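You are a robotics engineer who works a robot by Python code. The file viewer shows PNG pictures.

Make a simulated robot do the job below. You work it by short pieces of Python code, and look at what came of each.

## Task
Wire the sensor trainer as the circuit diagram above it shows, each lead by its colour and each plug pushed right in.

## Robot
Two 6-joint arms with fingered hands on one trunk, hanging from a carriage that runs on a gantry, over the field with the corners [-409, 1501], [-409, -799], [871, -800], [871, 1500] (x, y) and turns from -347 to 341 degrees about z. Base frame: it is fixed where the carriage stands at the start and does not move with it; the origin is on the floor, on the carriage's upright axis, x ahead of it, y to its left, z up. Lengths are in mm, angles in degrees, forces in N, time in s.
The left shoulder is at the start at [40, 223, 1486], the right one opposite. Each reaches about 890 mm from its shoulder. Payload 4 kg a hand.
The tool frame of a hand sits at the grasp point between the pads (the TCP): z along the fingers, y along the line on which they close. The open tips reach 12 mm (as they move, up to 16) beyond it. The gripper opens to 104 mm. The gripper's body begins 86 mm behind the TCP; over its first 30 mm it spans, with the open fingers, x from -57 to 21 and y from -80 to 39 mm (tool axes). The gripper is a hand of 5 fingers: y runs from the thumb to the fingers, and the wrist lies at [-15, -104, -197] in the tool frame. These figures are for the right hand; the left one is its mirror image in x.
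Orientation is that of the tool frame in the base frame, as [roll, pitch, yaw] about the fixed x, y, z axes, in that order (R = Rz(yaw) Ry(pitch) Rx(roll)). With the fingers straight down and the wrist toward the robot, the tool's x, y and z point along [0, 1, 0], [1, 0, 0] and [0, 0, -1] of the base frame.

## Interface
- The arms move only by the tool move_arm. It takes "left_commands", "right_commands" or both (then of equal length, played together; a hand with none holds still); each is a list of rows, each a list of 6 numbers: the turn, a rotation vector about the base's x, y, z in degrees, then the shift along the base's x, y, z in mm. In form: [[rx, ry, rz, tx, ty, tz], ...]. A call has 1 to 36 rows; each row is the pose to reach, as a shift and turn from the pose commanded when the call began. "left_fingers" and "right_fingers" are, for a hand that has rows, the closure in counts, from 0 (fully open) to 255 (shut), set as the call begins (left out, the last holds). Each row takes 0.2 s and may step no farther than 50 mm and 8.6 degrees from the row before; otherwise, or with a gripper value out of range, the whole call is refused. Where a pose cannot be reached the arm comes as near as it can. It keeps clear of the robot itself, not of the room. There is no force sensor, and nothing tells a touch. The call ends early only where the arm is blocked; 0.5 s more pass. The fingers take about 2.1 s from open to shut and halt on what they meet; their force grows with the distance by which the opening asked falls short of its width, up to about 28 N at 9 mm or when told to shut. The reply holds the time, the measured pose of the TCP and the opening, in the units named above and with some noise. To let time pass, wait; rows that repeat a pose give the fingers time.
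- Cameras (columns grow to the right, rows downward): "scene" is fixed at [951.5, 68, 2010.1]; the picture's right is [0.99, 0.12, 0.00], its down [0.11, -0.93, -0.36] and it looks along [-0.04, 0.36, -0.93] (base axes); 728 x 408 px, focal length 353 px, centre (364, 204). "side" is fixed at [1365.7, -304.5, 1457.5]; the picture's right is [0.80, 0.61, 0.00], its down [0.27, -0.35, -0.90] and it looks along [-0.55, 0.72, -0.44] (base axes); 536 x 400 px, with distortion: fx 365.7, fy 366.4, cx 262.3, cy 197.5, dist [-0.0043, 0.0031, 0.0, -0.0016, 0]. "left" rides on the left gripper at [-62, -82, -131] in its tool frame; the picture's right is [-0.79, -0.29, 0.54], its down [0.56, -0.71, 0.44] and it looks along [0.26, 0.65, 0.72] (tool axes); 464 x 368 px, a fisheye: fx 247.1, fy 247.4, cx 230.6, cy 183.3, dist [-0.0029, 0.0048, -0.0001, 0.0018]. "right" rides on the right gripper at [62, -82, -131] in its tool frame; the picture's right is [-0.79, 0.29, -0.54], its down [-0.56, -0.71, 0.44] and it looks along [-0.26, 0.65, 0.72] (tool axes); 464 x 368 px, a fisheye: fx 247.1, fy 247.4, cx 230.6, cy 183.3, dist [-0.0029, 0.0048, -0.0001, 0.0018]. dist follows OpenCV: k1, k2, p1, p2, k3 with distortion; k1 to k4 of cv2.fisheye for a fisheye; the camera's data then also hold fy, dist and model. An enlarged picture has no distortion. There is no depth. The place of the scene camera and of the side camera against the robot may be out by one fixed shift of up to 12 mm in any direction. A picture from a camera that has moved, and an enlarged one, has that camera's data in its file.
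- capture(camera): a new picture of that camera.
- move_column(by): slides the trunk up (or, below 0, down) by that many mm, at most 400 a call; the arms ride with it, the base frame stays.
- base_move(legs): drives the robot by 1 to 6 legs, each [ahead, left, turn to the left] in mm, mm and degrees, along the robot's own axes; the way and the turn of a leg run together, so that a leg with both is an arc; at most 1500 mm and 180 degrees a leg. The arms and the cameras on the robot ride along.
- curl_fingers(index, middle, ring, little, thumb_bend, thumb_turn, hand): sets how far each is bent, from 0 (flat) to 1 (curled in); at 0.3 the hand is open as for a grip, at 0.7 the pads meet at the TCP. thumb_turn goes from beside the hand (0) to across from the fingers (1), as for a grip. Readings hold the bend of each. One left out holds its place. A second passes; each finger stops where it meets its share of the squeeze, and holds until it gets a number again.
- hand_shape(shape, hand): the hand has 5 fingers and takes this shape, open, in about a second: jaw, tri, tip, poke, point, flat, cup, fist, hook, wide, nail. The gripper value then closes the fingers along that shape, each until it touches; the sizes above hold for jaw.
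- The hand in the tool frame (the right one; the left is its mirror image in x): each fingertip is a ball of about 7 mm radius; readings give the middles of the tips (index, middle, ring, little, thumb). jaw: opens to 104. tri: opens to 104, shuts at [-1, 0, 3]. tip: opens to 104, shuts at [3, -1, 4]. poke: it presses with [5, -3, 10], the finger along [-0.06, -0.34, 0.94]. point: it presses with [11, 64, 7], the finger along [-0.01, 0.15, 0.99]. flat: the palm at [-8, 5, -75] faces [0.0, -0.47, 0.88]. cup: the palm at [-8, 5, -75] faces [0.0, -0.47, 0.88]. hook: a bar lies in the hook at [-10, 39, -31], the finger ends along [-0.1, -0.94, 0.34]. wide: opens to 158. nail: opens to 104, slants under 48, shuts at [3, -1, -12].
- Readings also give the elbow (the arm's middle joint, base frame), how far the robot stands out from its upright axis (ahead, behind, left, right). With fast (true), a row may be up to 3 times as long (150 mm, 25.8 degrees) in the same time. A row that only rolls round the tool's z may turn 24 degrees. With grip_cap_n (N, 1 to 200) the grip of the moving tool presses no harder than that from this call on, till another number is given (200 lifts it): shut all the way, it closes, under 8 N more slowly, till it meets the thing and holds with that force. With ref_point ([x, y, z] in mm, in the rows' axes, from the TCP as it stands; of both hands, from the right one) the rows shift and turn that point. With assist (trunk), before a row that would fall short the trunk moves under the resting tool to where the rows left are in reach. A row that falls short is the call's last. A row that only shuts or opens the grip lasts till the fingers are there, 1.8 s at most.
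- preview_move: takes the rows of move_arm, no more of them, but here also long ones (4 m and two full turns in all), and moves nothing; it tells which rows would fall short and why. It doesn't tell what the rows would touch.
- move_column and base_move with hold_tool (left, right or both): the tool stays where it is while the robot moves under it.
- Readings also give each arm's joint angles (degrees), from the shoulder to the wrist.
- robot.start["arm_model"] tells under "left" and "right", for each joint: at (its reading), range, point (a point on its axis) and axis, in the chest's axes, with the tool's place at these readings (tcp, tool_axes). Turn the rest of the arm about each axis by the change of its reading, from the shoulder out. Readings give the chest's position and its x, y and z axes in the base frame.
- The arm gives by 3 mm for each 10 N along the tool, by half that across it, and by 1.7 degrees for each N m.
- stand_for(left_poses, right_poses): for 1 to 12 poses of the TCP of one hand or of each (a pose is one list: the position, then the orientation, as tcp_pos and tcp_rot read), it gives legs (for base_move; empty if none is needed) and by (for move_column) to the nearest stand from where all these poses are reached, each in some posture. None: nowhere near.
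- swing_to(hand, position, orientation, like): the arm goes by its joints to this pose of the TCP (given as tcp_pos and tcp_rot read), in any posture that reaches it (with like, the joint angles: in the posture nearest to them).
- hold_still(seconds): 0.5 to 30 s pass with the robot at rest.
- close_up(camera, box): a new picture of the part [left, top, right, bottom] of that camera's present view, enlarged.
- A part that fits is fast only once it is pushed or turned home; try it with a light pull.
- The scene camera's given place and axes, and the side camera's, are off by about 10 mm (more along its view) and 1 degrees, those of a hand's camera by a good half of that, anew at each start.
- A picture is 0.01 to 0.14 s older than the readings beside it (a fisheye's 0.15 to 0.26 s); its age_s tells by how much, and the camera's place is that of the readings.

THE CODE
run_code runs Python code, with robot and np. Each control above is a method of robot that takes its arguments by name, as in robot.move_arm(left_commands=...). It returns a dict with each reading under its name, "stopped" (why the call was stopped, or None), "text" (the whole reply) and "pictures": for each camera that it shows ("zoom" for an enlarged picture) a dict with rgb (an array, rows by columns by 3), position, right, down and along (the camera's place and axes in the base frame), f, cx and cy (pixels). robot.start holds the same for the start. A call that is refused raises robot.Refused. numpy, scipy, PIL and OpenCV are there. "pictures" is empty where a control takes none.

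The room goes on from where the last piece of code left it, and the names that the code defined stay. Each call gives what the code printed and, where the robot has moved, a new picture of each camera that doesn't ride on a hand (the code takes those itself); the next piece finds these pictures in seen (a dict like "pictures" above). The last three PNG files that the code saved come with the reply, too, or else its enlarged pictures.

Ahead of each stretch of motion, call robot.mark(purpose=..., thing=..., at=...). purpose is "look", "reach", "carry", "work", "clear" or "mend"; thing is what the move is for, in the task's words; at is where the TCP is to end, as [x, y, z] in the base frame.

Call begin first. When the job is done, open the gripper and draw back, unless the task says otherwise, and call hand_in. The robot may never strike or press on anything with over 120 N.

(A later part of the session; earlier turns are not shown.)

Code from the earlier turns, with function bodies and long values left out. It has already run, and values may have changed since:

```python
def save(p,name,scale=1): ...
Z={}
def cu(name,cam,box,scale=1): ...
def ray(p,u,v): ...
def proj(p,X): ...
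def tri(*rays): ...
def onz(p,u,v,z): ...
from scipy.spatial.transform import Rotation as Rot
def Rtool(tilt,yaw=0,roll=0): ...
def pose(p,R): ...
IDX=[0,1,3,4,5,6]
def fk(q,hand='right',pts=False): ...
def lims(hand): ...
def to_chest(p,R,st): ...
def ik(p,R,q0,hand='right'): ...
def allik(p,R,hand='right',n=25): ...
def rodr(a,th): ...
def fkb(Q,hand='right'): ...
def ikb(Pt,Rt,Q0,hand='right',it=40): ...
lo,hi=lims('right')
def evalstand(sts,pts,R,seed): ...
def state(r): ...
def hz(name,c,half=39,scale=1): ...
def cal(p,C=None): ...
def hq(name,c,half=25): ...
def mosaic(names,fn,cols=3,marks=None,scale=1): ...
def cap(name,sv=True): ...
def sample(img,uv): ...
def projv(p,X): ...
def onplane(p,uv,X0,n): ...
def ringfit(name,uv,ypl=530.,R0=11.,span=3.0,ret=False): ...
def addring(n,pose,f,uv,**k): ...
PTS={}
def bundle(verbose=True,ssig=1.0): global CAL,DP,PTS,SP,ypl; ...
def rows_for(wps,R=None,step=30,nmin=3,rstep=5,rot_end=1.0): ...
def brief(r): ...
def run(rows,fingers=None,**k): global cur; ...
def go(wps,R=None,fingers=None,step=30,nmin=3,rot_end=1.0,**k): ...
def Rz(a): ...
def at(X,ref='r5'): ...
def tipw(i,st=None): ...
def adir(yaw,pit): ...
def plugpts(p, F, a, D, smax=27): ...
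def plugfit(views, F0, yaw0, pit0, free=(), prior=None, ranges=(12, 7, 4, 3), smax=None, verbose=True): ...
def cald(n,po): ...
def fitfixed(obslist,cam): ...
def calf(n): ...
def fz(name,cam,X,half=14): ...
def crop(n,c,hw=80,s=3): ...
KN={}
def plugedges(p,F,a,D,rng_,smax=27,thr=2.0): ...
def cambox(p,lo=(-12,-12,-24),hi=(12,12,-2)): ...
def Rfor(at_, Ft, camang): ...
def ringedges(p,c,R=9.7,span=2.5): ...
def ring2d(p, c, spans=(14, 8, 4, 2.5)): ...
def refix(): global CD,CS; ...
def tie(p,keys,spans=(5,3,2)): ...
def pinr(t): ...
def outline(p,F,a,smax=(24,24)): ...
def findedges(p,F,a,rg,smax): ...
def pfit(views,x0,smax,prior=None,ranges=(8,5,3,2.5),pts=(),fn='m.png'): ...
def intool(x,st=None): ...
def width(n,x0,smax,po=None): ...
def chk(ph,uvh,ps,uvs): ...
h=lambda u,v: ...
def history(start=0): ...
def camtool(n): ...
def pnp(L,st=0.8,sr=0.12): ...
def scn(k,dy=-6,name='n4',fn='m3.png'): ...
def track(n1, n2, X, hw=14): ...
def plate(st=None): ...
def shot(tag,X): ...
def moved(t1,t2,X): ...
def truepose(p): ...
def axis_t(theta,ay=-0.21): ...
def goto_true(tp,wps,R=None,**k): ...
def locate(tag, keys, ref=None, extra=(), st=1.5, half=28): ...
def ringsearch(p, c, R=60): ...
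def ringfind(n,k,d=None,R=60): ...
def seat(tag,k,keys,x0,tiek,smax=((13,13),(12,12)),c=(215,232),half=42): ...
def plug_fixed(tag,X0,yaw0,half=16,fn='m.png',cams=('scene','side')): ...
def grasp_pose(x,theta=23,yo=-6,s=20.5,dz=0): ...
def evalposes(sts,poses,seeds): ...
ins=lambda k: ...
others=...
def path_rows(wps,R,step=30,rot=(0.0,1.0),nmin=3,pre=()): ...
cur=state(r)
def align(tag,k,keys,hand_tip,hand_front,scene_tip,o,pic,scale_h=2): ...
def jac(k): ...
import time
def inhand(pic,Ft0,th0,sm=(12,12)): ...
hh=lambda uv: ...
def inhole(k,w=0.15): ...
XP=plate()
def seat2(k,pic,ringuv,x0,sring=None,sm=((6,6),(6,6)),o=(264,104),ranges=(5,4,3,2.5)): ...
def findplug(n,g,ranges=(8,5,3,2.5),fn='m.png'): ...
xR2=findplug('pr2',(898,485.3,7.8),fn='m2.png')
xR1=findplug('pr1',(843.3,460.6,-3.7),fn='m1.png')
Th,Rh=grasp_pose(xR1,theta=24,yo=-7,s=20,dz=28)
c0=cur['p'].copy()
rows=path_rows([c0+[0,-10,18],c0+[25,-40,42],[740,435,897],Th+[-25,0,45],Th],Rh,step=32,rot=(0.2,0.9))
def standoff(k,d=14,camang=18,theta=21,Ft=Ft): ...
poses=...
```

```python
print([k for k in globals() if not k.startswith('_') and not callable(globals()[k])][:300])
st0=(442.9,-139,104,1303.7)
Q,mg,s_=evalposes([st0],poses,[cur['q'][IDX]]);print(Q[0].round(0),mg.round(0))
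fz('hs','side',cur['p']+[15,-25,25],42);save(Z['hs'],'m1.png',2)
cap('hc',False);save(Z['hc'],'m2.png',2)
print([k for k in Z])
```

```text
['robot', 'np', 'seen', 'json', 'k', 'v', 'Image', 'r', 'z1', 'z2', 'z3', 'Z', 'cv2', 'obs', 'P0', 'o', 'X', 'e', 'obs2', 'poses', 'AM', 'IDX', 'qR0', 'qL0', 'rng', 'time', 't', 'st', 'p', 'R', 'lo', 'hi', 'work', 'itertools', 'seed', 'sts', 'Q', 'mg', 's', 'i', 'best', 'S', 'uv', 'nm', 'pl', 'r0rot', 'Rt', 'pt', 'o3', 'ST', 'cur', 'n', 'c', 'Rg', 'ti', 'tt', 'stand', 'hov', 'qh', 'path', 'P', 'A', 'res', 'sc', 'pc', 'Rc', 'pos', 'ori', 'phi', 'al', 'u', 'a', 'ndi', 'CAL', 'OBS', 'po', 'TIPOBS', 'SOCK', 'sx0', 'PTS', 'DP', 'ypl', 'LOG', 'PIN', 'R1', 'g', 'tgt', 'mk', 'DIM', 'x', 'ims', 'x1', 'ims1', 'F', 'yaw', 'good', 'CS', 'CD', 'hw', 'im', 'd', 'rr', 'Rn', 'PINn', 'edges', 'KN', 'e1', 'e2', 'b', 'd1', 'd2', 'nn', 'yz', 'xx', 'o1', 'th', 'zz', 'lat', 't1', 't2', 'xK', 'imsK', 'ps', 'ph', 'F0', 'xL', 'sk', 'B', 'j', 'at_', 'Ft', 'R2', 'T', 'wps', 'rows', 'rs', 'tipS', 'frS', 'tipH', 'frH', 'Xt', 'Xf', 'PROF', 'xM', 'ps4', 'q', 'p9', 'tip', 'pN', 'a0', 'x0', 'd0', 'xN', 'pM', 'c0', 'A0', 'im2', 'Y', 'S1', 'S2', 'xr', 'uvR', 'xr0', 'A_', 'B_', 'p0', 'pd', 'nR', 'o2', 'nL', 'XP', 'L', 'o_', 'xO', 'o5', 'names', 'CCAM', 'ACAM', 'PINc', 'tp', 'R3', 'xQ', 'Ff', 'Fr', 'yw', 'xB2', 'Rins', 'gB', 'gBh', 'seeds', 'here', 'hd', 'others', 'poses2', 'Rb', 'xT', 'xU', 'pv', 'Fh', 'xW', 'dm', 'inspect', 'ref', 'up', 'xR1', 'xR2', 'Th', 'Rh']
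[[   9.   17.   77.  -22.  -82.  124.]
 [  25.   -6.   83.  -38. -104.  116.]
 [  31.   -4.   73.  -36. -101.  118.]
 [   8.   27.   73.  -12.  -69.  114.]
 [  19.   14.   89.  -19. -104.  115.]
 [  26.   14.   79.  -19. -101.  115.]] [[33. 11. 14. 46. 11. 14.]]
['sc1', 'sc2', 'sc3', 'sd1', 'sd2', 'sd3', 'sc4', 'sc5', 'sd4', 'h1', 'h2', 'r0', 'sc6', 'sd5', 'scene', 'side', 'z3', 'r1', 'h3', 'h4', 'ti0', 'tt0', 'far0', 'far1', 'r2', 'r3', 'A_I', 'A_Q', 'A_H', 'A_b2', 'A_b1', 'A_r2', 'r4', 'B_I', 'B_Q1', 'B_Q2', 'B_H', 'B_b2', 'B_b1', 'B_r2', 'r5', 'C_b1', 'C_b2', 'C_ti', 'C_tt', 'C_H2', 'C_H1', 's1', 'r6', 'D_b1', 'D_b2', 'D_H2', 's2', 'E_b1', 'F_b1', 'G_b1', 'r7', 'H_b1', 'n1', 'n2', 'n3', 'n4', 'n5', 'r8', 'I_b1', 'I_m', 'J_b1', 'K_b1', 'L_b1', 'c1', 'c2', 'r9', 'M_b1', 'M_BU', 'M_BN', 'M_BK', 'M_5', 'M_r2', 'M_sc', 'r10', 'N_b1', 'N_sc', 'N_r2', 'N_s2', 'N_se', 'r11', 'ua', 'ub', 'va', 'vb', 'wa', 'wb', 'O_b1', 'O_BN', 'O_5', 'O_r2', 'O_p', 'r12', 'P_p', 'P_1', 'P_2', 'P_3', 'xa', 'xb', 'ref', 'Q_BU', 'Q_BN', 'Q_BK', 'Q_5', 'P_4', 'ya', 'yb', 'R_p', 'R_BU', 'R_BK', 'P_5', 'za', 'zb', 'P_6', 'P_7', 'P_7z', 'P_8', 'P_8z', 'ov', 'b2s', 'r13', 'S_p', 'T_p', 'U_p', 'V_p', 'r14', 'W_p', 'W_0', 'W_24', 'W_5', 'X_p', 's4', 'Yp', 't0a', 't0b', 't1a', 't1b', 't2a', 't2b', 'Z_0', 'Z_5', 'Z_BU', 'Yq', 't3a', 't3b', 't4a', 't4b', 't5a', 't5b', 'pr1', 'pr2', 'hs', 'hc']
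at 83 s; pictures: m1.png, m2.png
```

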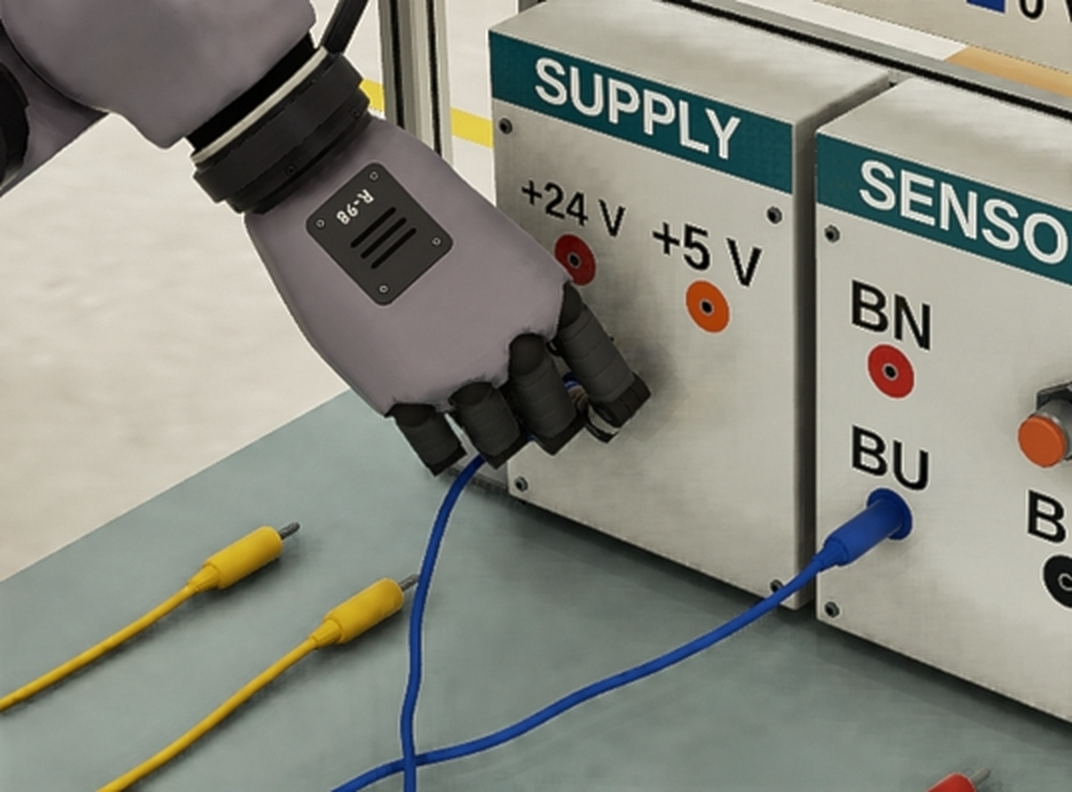

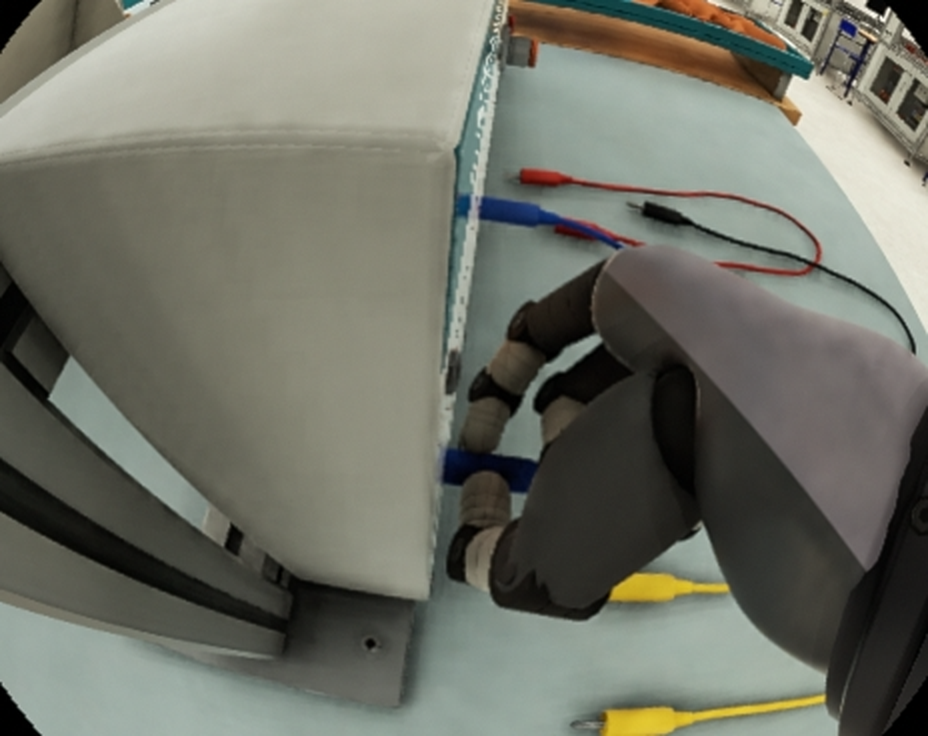

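```python
print(KN)
p=calf('hs');tp=truepose(cal(Z['hc']));print(tp['p'])
T_,R_=grasp_pose(xR1,24,-7,20,-1.3)
# lowest points of the curled fingers as seen from the side; depth from their known lateral places
for nm_,uv,xt in [('middle',(553,454),-10),('ring',(497,467),-31),('little',(437,474),-50),('index',(606,442),8)]:
    o_,d_=ray(p,*hh(uv));ot=tp['R'].T@(o_-tp['p']);dt=tp['R'].T@d_
    for xx_ in (xt-4,xt,xt+4):
        t_=(xx_-ot[0])/dt[0];Pt_=ot+t_*dt;print(nm_,Pt_.round(1),'at pick',(T_+R_@Pt_).round(1))
```

```text
{'mid': array([-10.  ,  34.55, -27.15]), 'ring': array([-30.  ,  26.3 , -31.29]), 'lit': array([-49.5 ,  18.4 , -42.53])}
[635.22 500.54 854.02]
middle [-14.   26.  -15.2] at pick [862.9 417.9 799.2]
middle [-10.   12.5   0.3] at pick [850.6 430.2 787.4]
middle [-6.  -1.  15.8] at pick [838.4 442.5 775.7]
ring [-35.   30.9 -36.1] at pick [863.2 389.8 809.8]
ring [-31.   16.1 -19.4] at pick [849.7 402.8 797. ]
ring [-27.    1.3  -2.7] at pick [836.3 415.8 784.3]
little [-54.   30.6 -54.2] at pick [858.9 365.6 819. ]
little [-50.   14.4 -36.2] at pick [844.  379.4 805.2]
little [-46.   -1.8 -18.3] at pick [829.1 393.2 791.4]
index [ 4.  29.4 -4.2] at pick [869.9 437.8 795.8]
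index [ 8.  16.9 10.4] at pick [858.7 449.5 784.8]
index [12.   4.4 25. ] at pick [847.4 461.3 773.9]
at 83 s; pictures: none, as the robot has not moved
```

```python
robot.mark(purpose='clear',thing='blue plug in 0 V',at=[640,480,880])
run([[0]*6],fingers=200,grip_cap_n=5)
c0=cur['p'].copy()
rows=path_rows([c0+[0,-9,18],c0+[22,-38,42],[740,435,897],Th+[-25,0,45],Th],Rh,step=32,rot=(0.2,0.9))
robot.mark(purpose='reach',thing='first plug of the red lead',at=[float(v) for v in Th])
run(rows)
time.sleep(0.4)
cap('r20');hq('R1p',at(xR1[:3]-8*adir(xR1[3],0),'r20'),45);p=cal(Z['R1p']);p['skip']=(1,)
x=pfit([p],xR1,[(26,26)],prior=lambda x:[(x[2]-803.4)/0.02,x[4]/0.05],ranges=(40,25,15,8,4,3));tp=truepose(p);print(tp['p'])
fz('n4','scene',PTS['0']+[0,-12,0],14);fz('s4','side',PTS['0']+[0,-12,0],16)
mosaic([crop('n4',projv(calf('n4'),PTS['0']+[0,-10,0]),100,3)[0],crop('s4',projv(calf('s4'),PTS['0']+[0,-10,0]),100,3)[0]],'m2.png',cols=2)
```

```text
t 85.1 p [636.6 499.7 854.5] rot [-173.1, -27.6, 74.7] w 23.5 tips [  7.8  18.5 -12.3] [ -0.5 -19.1 -13.1] q [ 24.  -6.   0.  69. -46. -88. 129.] chest z 1303.7 stopped None
  ! right joints allow a turn about the tool's z of: [50.0, -280.0]
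t 88.0 p [839.  440.9 822.9] rot [-175.7, -22.9, 77.4] w 23.1 tips [  7.8  18.5 -12.3] [ -0.5 -19.1 -13.1] q [  9.  18.   0.  82. -21. -87. 122.] chest z 1303.7 stopped None
  ! right joints allow a turn about the tool's z of: [60.0, -110.0]
F [844.78, 459.69, 803.4] yaw/pitch [-3.7, -0.0] tip [845.68, 473.61, 803.4] [(69, 67, 0.32)]
[840.42 441.34 822.42]
at 88 s; pictures: scene, side, r20.png, m.png, m2.png
```

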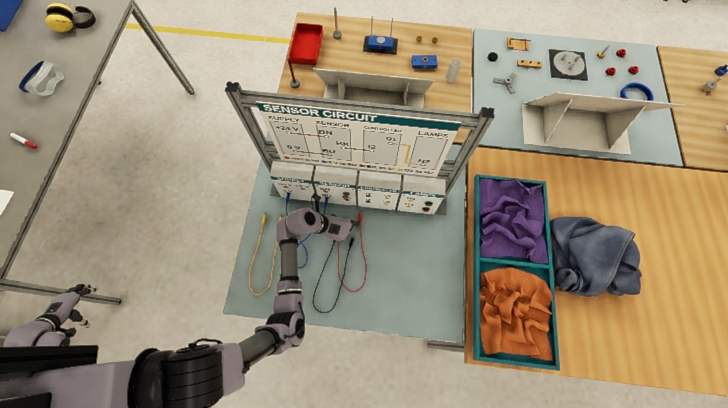

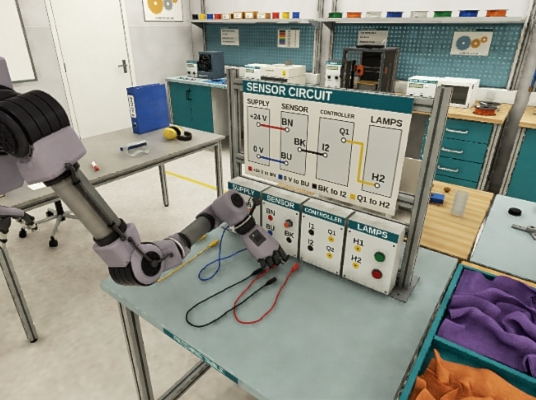

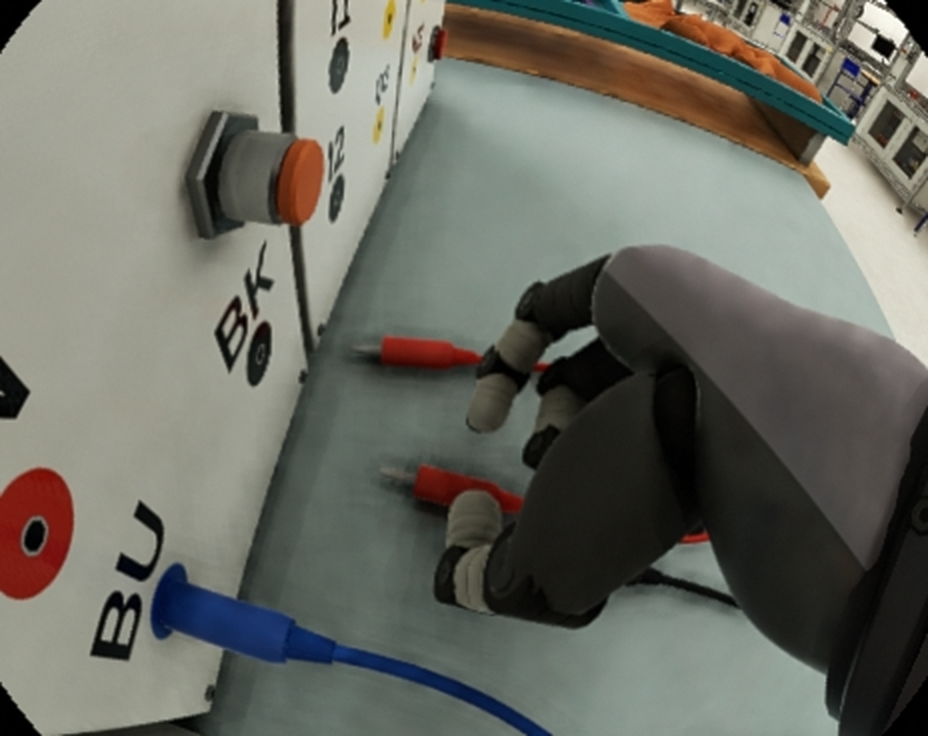

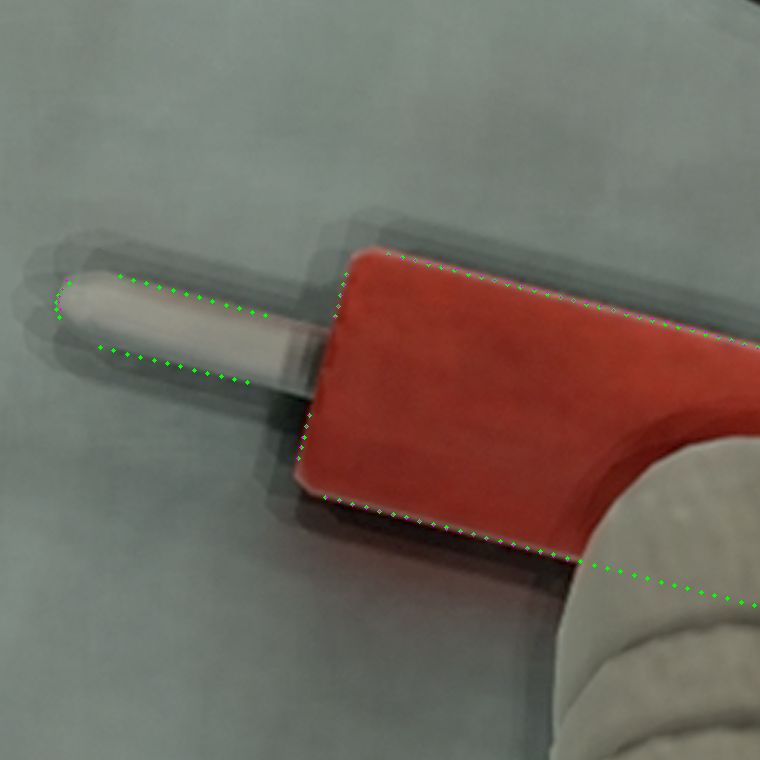

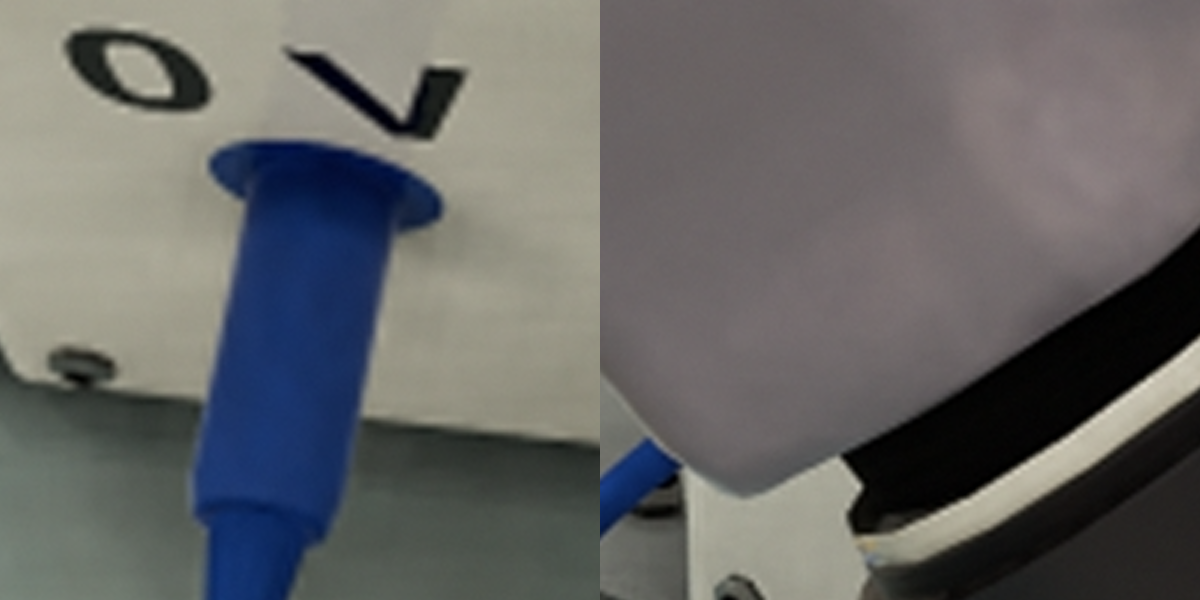

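```python
def fixpose(tag,keys,st=2):
    nm=locate(tag,keys);L=[(n,PTS[n[len(tag):]],ringfind(n,n[len(tag):]),1.0) for n in nm];DP[tag]=pnp(L,st=st);return nm
nm=fixpose('a_',['BN','BK','I2','Q2'])
p=cald('R1p','a_');p['skip']=(1,)
x=pfit([p],xR1,[(26,26)],prior=lambda x:[(x[2]-803.4)/0.02,x[4]/0.05],ranges=(25,15,8,4,3));tp=truepose(p);print(tp['p'],cur['p'],xR1)
print(grasp_pose(x,24,-7,20,-1.3)[0]-tp['p'])
```

```text
ring a_BN BN [-2.8, -12.1] scale 0.019 med 0.7 36 q 28.0
 ring a_BK BK [9.8, -19.7] scale -0.003 med 0.61 65 q 40.0
 ring a_I2 I2 [10.1, -21.0] scale 0.003 med 0.26 72 q 40.0
 ring a_Q2 Q2 [6.8, -16.6] scale 0.002 med 0.13 72 q 40.0
pnp [-1.51, 1.42, 1.31] [-0.07, 0.04, 0.01] res [-0.1, -0.1, 0.5, -0.3, -0.8, 1.0, 0.6, -0.5, -0.8, 0.7, 0.7, -0.6, 0.3, 0.1]
F [843.18, 460.67, 803.4] yaw/pitch [-4.0, -0.0] tip [844.14, 474.59, 803.4] [(69, 65, 0.32)]
[839.7  442.32 820.24] [839.  440.9 822.9] [843.43 460.72 803.4   -3.96  -0.  ]
[  0.47  -0.94 -27.79]
at 88 s; pictures: m.png
```

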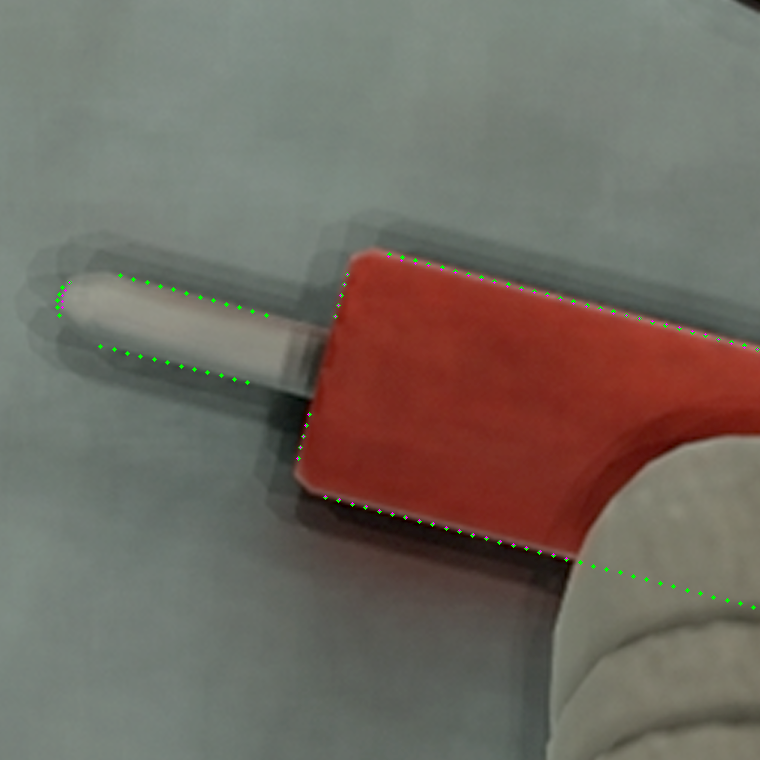

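```python
T,R=grasp_pose(x,24,-7,20.5,-1.8)
robot.mark(purpose='reach',thing='first plug of the red lead',at=[float(v) for v in T])
goto_true(tp,[T+[0,0,13],T],R,step=9,rot_end=0.5)
run([[0]*6],fingers=255,grip_cap_n=5)
time.sleep(0.4)
hq('Yp',(215,232),42);save(Z['Yp'],'m2.png',2)
```

```text
t 89.5 p [839.7 440.7 794.4] rot [-175.7, -23.0, 77.5] w 23.7 tips [  8.2  17.3 -11.6] [ -0.4 -19.3 -13.9] q [  9.  17.   0.  78. -22. -82. 124.] chest z 1303.8 stopped None
  ! right joints allow a turn about the tool's z of: [60.0, -100.0]
t 90.2 p [839.4 441.4 795.6] rot [-175.7, -23.0, 77.5] w 13.8 tips [  6.6  11.3 -11.6] [  0.8 -14.9 -12.8] q [  9.  17.   0.  78. -22. -82. 124.] chest z 1303.7 stopped None
  ! right joints allow a turn about the tool's z of: [60.0, -100.0]
at 90 s; pictures: scene, side, m2.png
```

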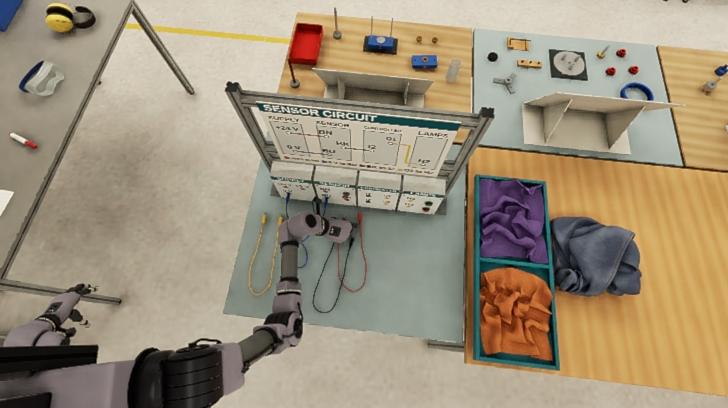

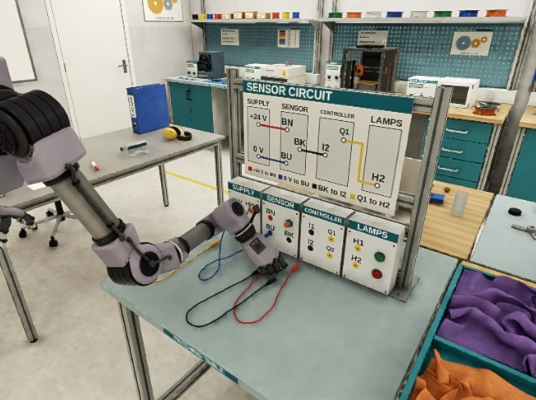

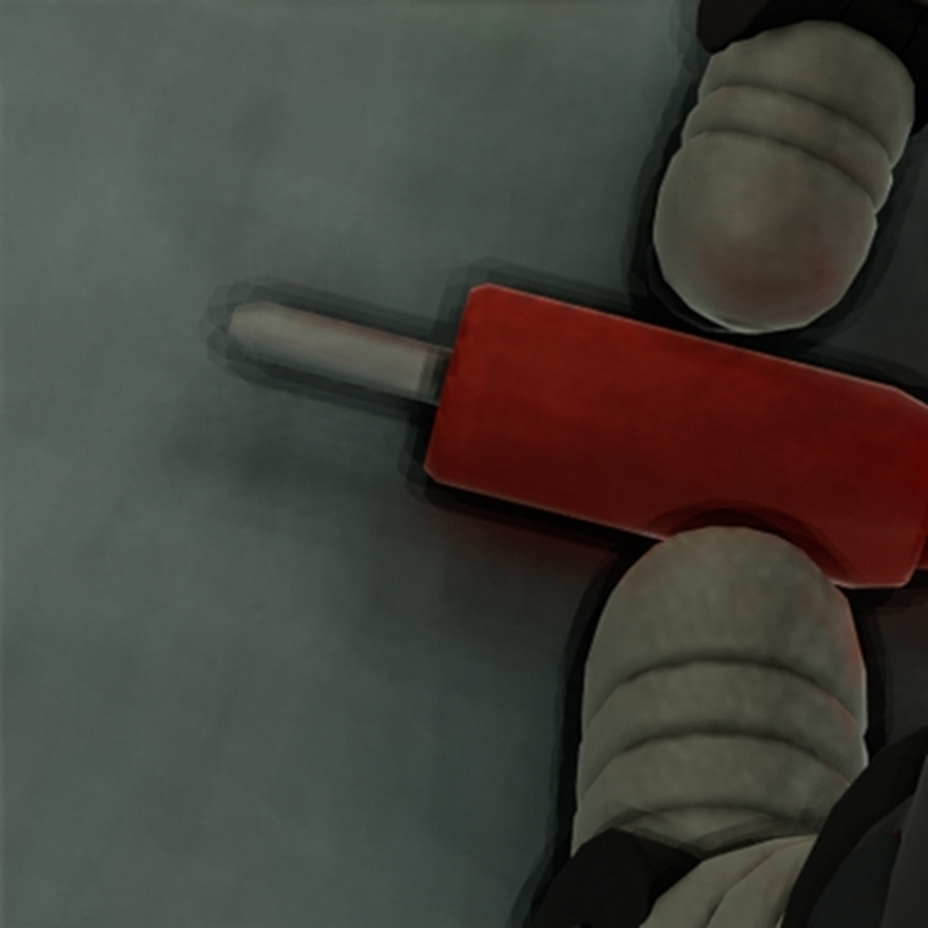

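```python
run([[0,0,0,0,0,1.2],[0,0,0,0,0,2.0]],fingers=255,grip_cap_n=7)
time.sleep(0.4)
hq('Yp',(215,232),42);save(Z['Yp'],'m2.png',2)
```

```text
t 91.1 p [840.7 439.4 795.3] rot [-175.7, -23.0, 77.5] w 8.8 tips [  7.3   8.9 -12.4] [  1.5 -14.1 -14.6] q [  8.  17.   0.  78. -22. -82. 124.] chest z 1303.7 stopped None
  ! right joints allow a turn about the tool's z of: [60.0, -100.0]
at 91 s; pictures: scene, side, m2.png
```

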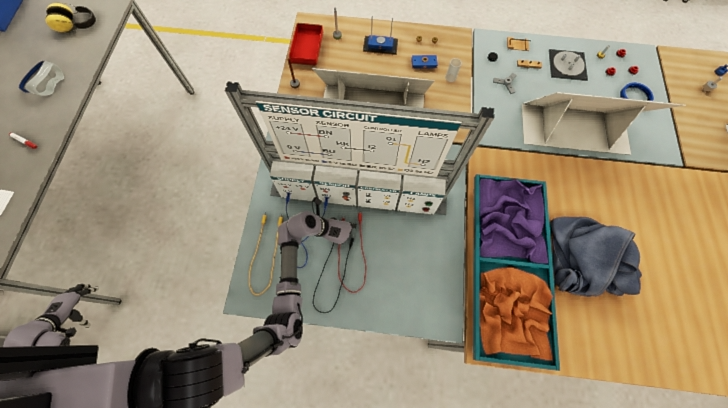

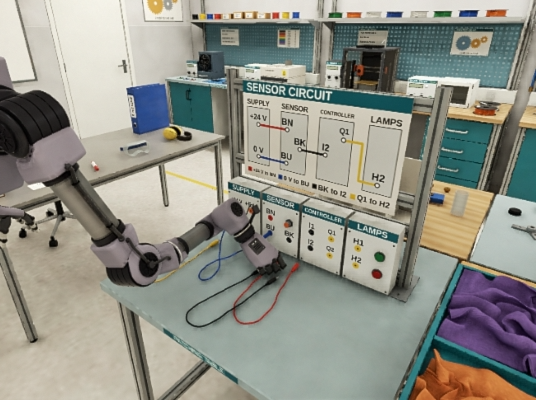

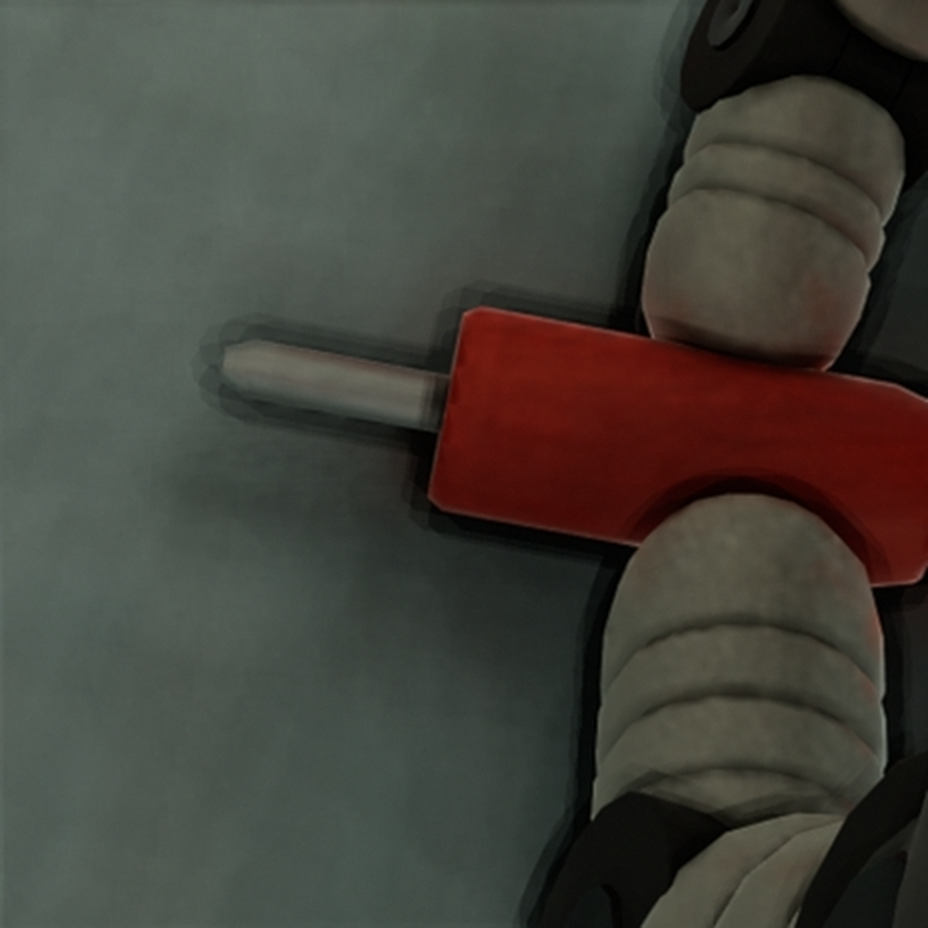

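```python
def inhand(pic,Ft0=(20,-3.3,-2),th0=23,wz=0.7,ranges=(25,15,8,5,3),sm=(10,10),fn='m.png'):
    p=cal(Z[pic]);tp=truepose(p);p['skip']=(1,)
    F=tp['p']+tp['R']@np.array(Ft0,float);a=tp['R']@axis_t(th0,-0.24)
    x0=np.r_[F,np.degrees(np.arctan2(-a[0],a[1])),np.degrees(np.arcsin(a[2]))]
    def pr(x):
        Ft=tp['R'].T@(x[:3]-tp['p']);a=tp['R'].T@adir(*x[3:5]);pz=(Ft+a*(3.5-Ft[0])/a[0])[2];return [(pz+9.5)/wz,(np.degrees(np.arctan2(a[2],a[0]))-th0)/3]
    x=pfit([p],x0,[sm],prior=pr,ranges=ranges,fn=fn);return intool(x,tp)
Ft,at_=inhand('Yp',(21,-3.5,-2),24)
for ca in (18,24,28):
    ps_=[standoff('24',14,ca),standoff('24',-24,ca)]
    Q,mg,s_=evalposes([st0],ps_,[cur['q'][IDX]]);print(ca,Q[0].round(0),mg.round(0))
print(lo,hi)
```

```text
F [839.56, 457.57, 805.56] yaw/pitch [1.4, 3.3] tip [839.21, 471.5, 806.37] [(40, 39, 0.19)]
in tool F [19.97, -3.34, -3.0] axis [0.913, -0.217, 0.344] theta 20.7 pinch [3.5, 0.58, -9.21]
18 [[  25.   -6.   83.  -38. -104.  116.]
 [  31.   -4.   73.  -36. -101.  118.]] [[11. 14.]]
24 [[  25.   -7.   79.  -46. -102.  116.]
 [  31.   -6.   70.  -43. -100.  119.]] [[13. 15.]]
28 [[  25.   -8.   77.  -50. -101.  117.]
 [  31.   -7.   67.  -48.  -99.  120.]] [[14. 16.]]
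[ -66.  -23.    2. -164. -115. -172.] [170. 147. 144. 164. 115. 172.]
at 91 s; pictures: m.png
```

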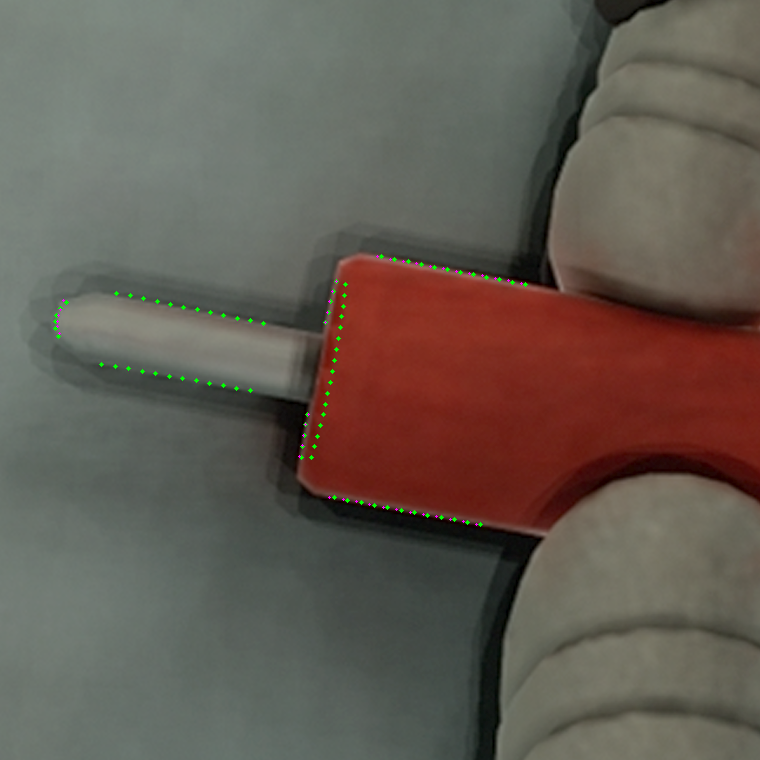

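```python
def carry_rows(T,R,mid,lift=(5,12,20,29,40),step=30,rot=(0.0,0.8)):
    global cur
    keep=cur;c0=cur['p'].copy();cur=dict(cur);cur['p']=c0+[0,0,lift[-1]]
    try: rows=np.array(path_rows(list(mid)+[T-[0,22,-3],T],R,step=step,rot=rot))
    finally: cur=keep
    rows[:,5]+=lift[-1]
    return [[0,0,0,0,0,float(z)] for z in lift]+rows.tolist()
T,R=standoff('24',14,24,22,np.array([20,-3.3,-2.5]))
c0=cur['p'].copy()
rows=carry_rows(T,R,[c0+[-8,-3,75],[790,432,915],[700,432,922]])
print(T,np.array(rows).round(1));pv=robot.preview_move(right_commands=rows)['text'];print(pv[:300])
if pv.startswith('every row'):
    robot.mark(purpose='carry',thing='first plug of the red lead to socket +24 V',at=[float(v) for v in T])
    run(rows,fingers=255,grip_cap_n=12)
    time.sleep(0.4)
    cap('r21');hq('Bp',(205,232),38);save(Z['Bp'],'m2.png',2);o=scn('24',-12)
```

```text
[636.32 467.51 904.03] [[   0.     0.     0.     0.     0.     5. ]
 [   0.     0.     0.     0.     0.    12. ]
 [   0.     0.     0.     0.     0.    20. ]
 [   0.     0.     0.     0.     0.    29. ]
 [   0.     0.     0.     0.     0.    40. ]
 [  -0.1    0.1   -0.1   -1.4   -1.    51.8]
 [  -0.3    0.1   -0.2   -5.4   -2.3   67.7]
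 [  -0.5    0.2   -0.4  -13.2   -4.    85.7]
 [  -0.7    0.3   -0.6  -29.2   -6.2  106.5]
 [  -0.9    0.4   -0.8  -50.3   -7.4  119.6]
 [  -1.1    0.6   -1.1  -75.    -7.4  123.1]
 [  -1.4    0.7   -1.3 -103.7   -7.4  125.5]
 [  -1.6    0.8   -1.5 -132.2   -7.4  126.6]
 [  -1.8    0.9   -1.6 -160.6   -6.4  124.7]
 [  -1.9    0.9   -1.7 -189.1   -2.1  118.3]
 [  -1.9    0.9   -1.8 -203.6    4.1  112.8]
 [  -1.9    0.9   -1.8 -204.4   14.6  110.1]
 [  -1.9    0.9   -1.8 -204.4   28.1  108.7]]
every row is in reach
right fingertips at the last pose, as now bent (base frame): [[646.0, 468.0, 917.0], [629.0, 440.0, 950.0], [622.0, 424.0, 951.0], [616.0, 408.0, 951.0], [622.0, 467.0, 918.0]]
t 95.2 p [635.1 466.3 903.3] rot [-175.2, -20.9, 75.5] w 7.2 tips [  7.1   8.1 -12.4] [  0.3 -12.9 -14.5] q [  25.   -8.    0.   79.  -46. -101.  117.] chest z 1303.7 stopped None
  ! right joints allow a turn about the tool's z of: [30.0, -240.0]
crop origin [264 104]
at 95 s; pictures: scene, side, r21.png, m2.png, m3.png
```

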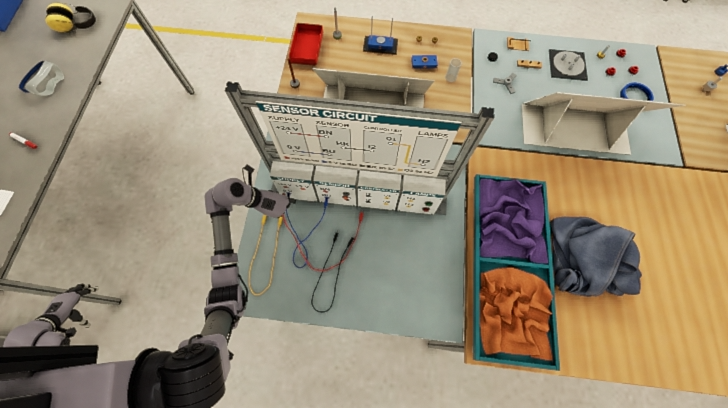

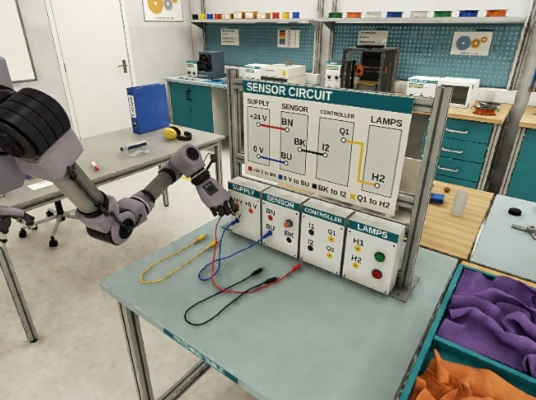

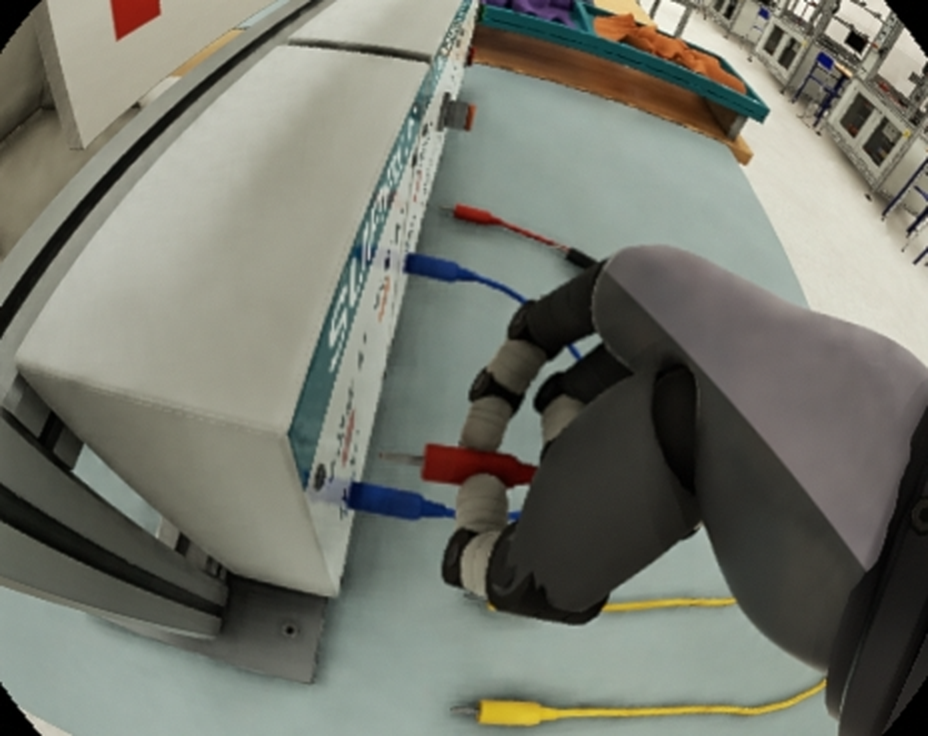

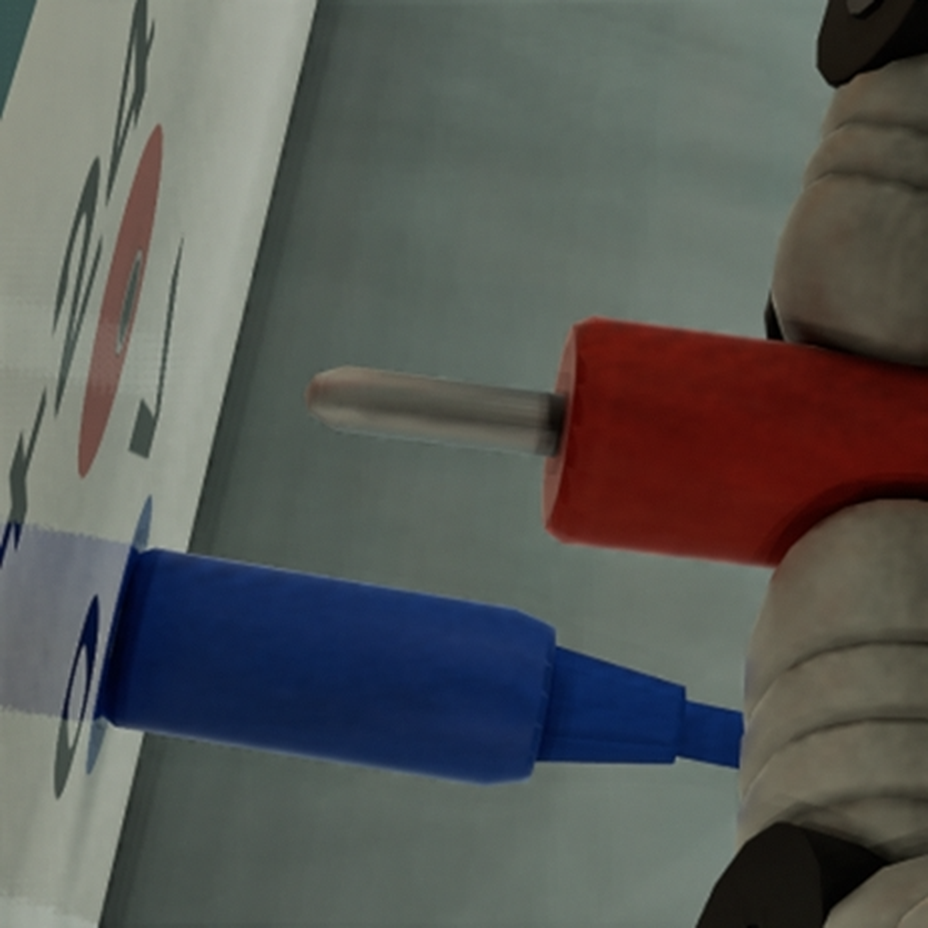

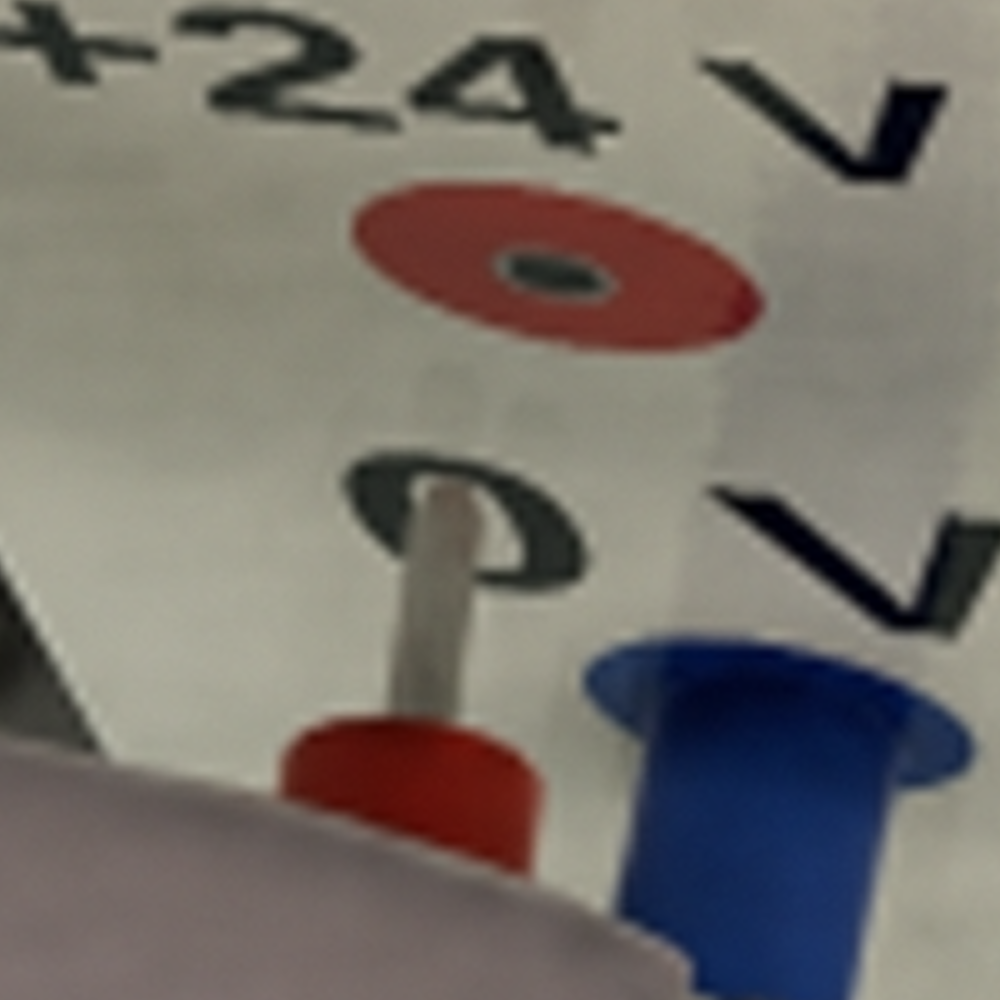

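```python
ph,ps,tp,Xt=align('b_','24',['24','5','BN'],(305,395),None,(453,490),o,'Bp')
ph['skip']=(1,);ps['skip']=(1,)
x=pfit([ph,ps],np.r_[Xt-13.95*adir(3,1),3,1],[(10,10),(5,5)],ranges=(8,6,4,3,2.5));intool(x,tp)
print('tip-socket',x[:3]+13.95*adir(*x[3:5])-PTS['24']);print(jac('24'))
```

```text
ring b_24 24 [32.8, 4.7] scale -0.034 med 1.09 32 q 39.0
 ring b_5 5 [25.4, 6.2] scale -0.023 med 0.75 53 q 39.0
 ring b_BN BN [19.0, 5.5] scale -0.011 med 0.52 70 q 35.0
pnp [-2.66, -0.55, -0.85] [-0.02, 0.01, 0.06] res [-0.1, 0.0, 0.1, -0.2, 0.3, 0.2, -1.3, -0.3, -0.4, -0.2, 0.1, 0.5]
tip-socket: both [-3.09, -10.93, -1.71] [0.2, 0.2] lateral [-3.1, -10.76, -1.44] vertical [-2.4, -10.71, -3.09]
true tcp [635.01 470.69 903.52] reading [635.1 466.3 903.3] cam [ 573.05  498.24 1057.61]
F [635.56, 488.09, 912.07] yaw/pitch [2.1, -3.8] tip [635.05, 501.99, 911.14] [(38, 20, 0.95), (20, 17, 0.47)]
in tool F [18.91, -3.99, -1.59] axis [0.869, -0.25, 0.426] theta 26.1 pinch [3.5, 0.45, -9.15]
tip-socket [ -2.71 -11.37  -2.62]
[[20.9, 2.2], [4.0, -19.3], [-4.2, -8.4]]
at 95 s; pictures: m.png
```

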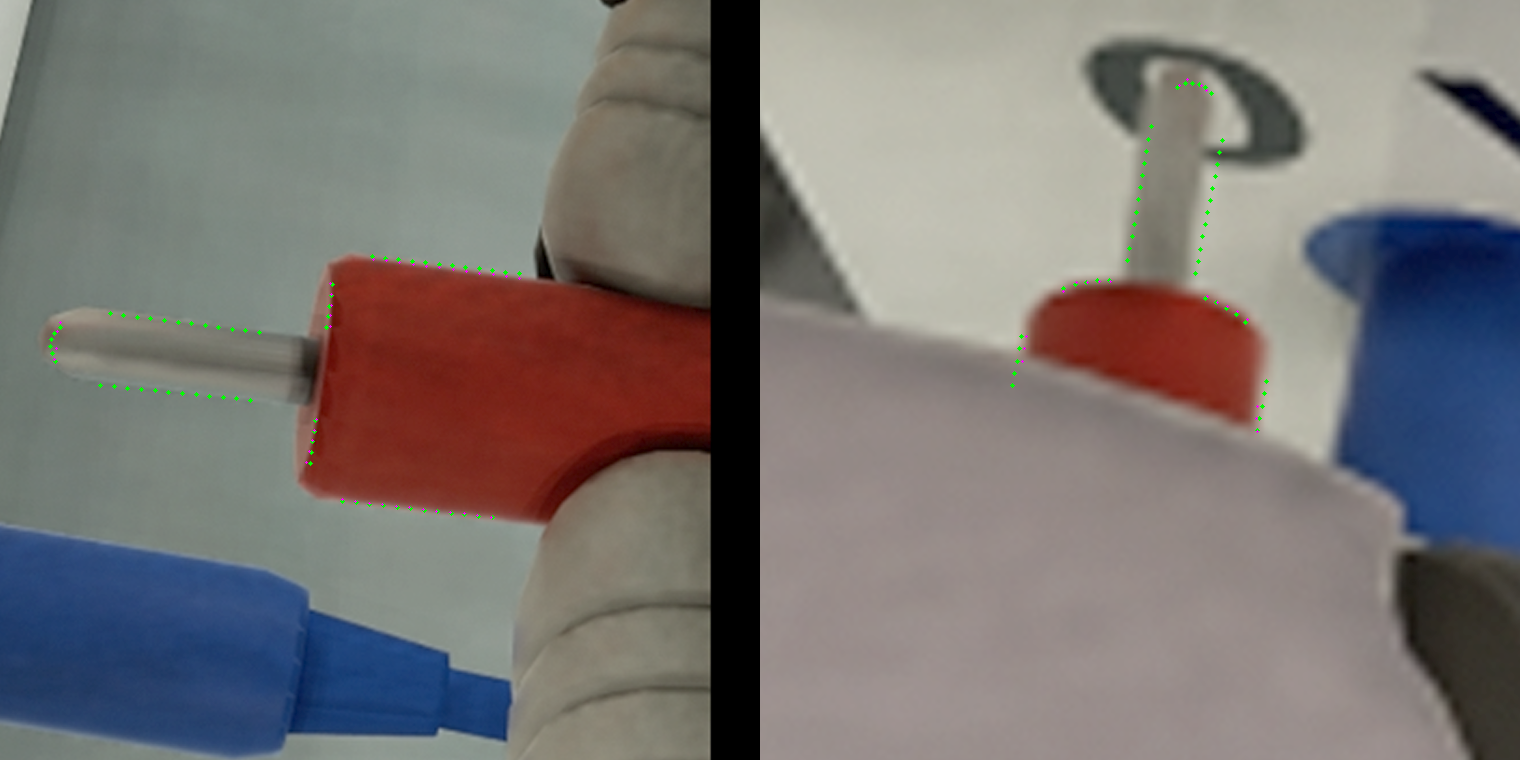

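```python
x=pfit([ph,ps],np.r_[Xt-13.95*adir(3.2,0),3.2,0],[(10,10),(5,5)],ranges=(3,3,2.5),pts=[(0,13.95,hh((305,395)),2.0)]);intool(x,tp)
print('tip-socket',x[:3]+13.95*adir(*x[3:5])-PTS['24'])
```

```text
F [635.62, 488.56, 911.77] yaw/pitch [3.3, 0.8] tip [634.81, 502.49, 911.97] [(51, 40, 0.43), (15, 14, 0.47)]
in tool F [19.25, -4.01, -1.14] axis [0.894, -0.277, 0.352] theta 21.5 pinch [3.5, 0.88, -7.33]
tip-socket [ -2.94 -10.87  -1.79]
at 95 s; pictures: m.png
```

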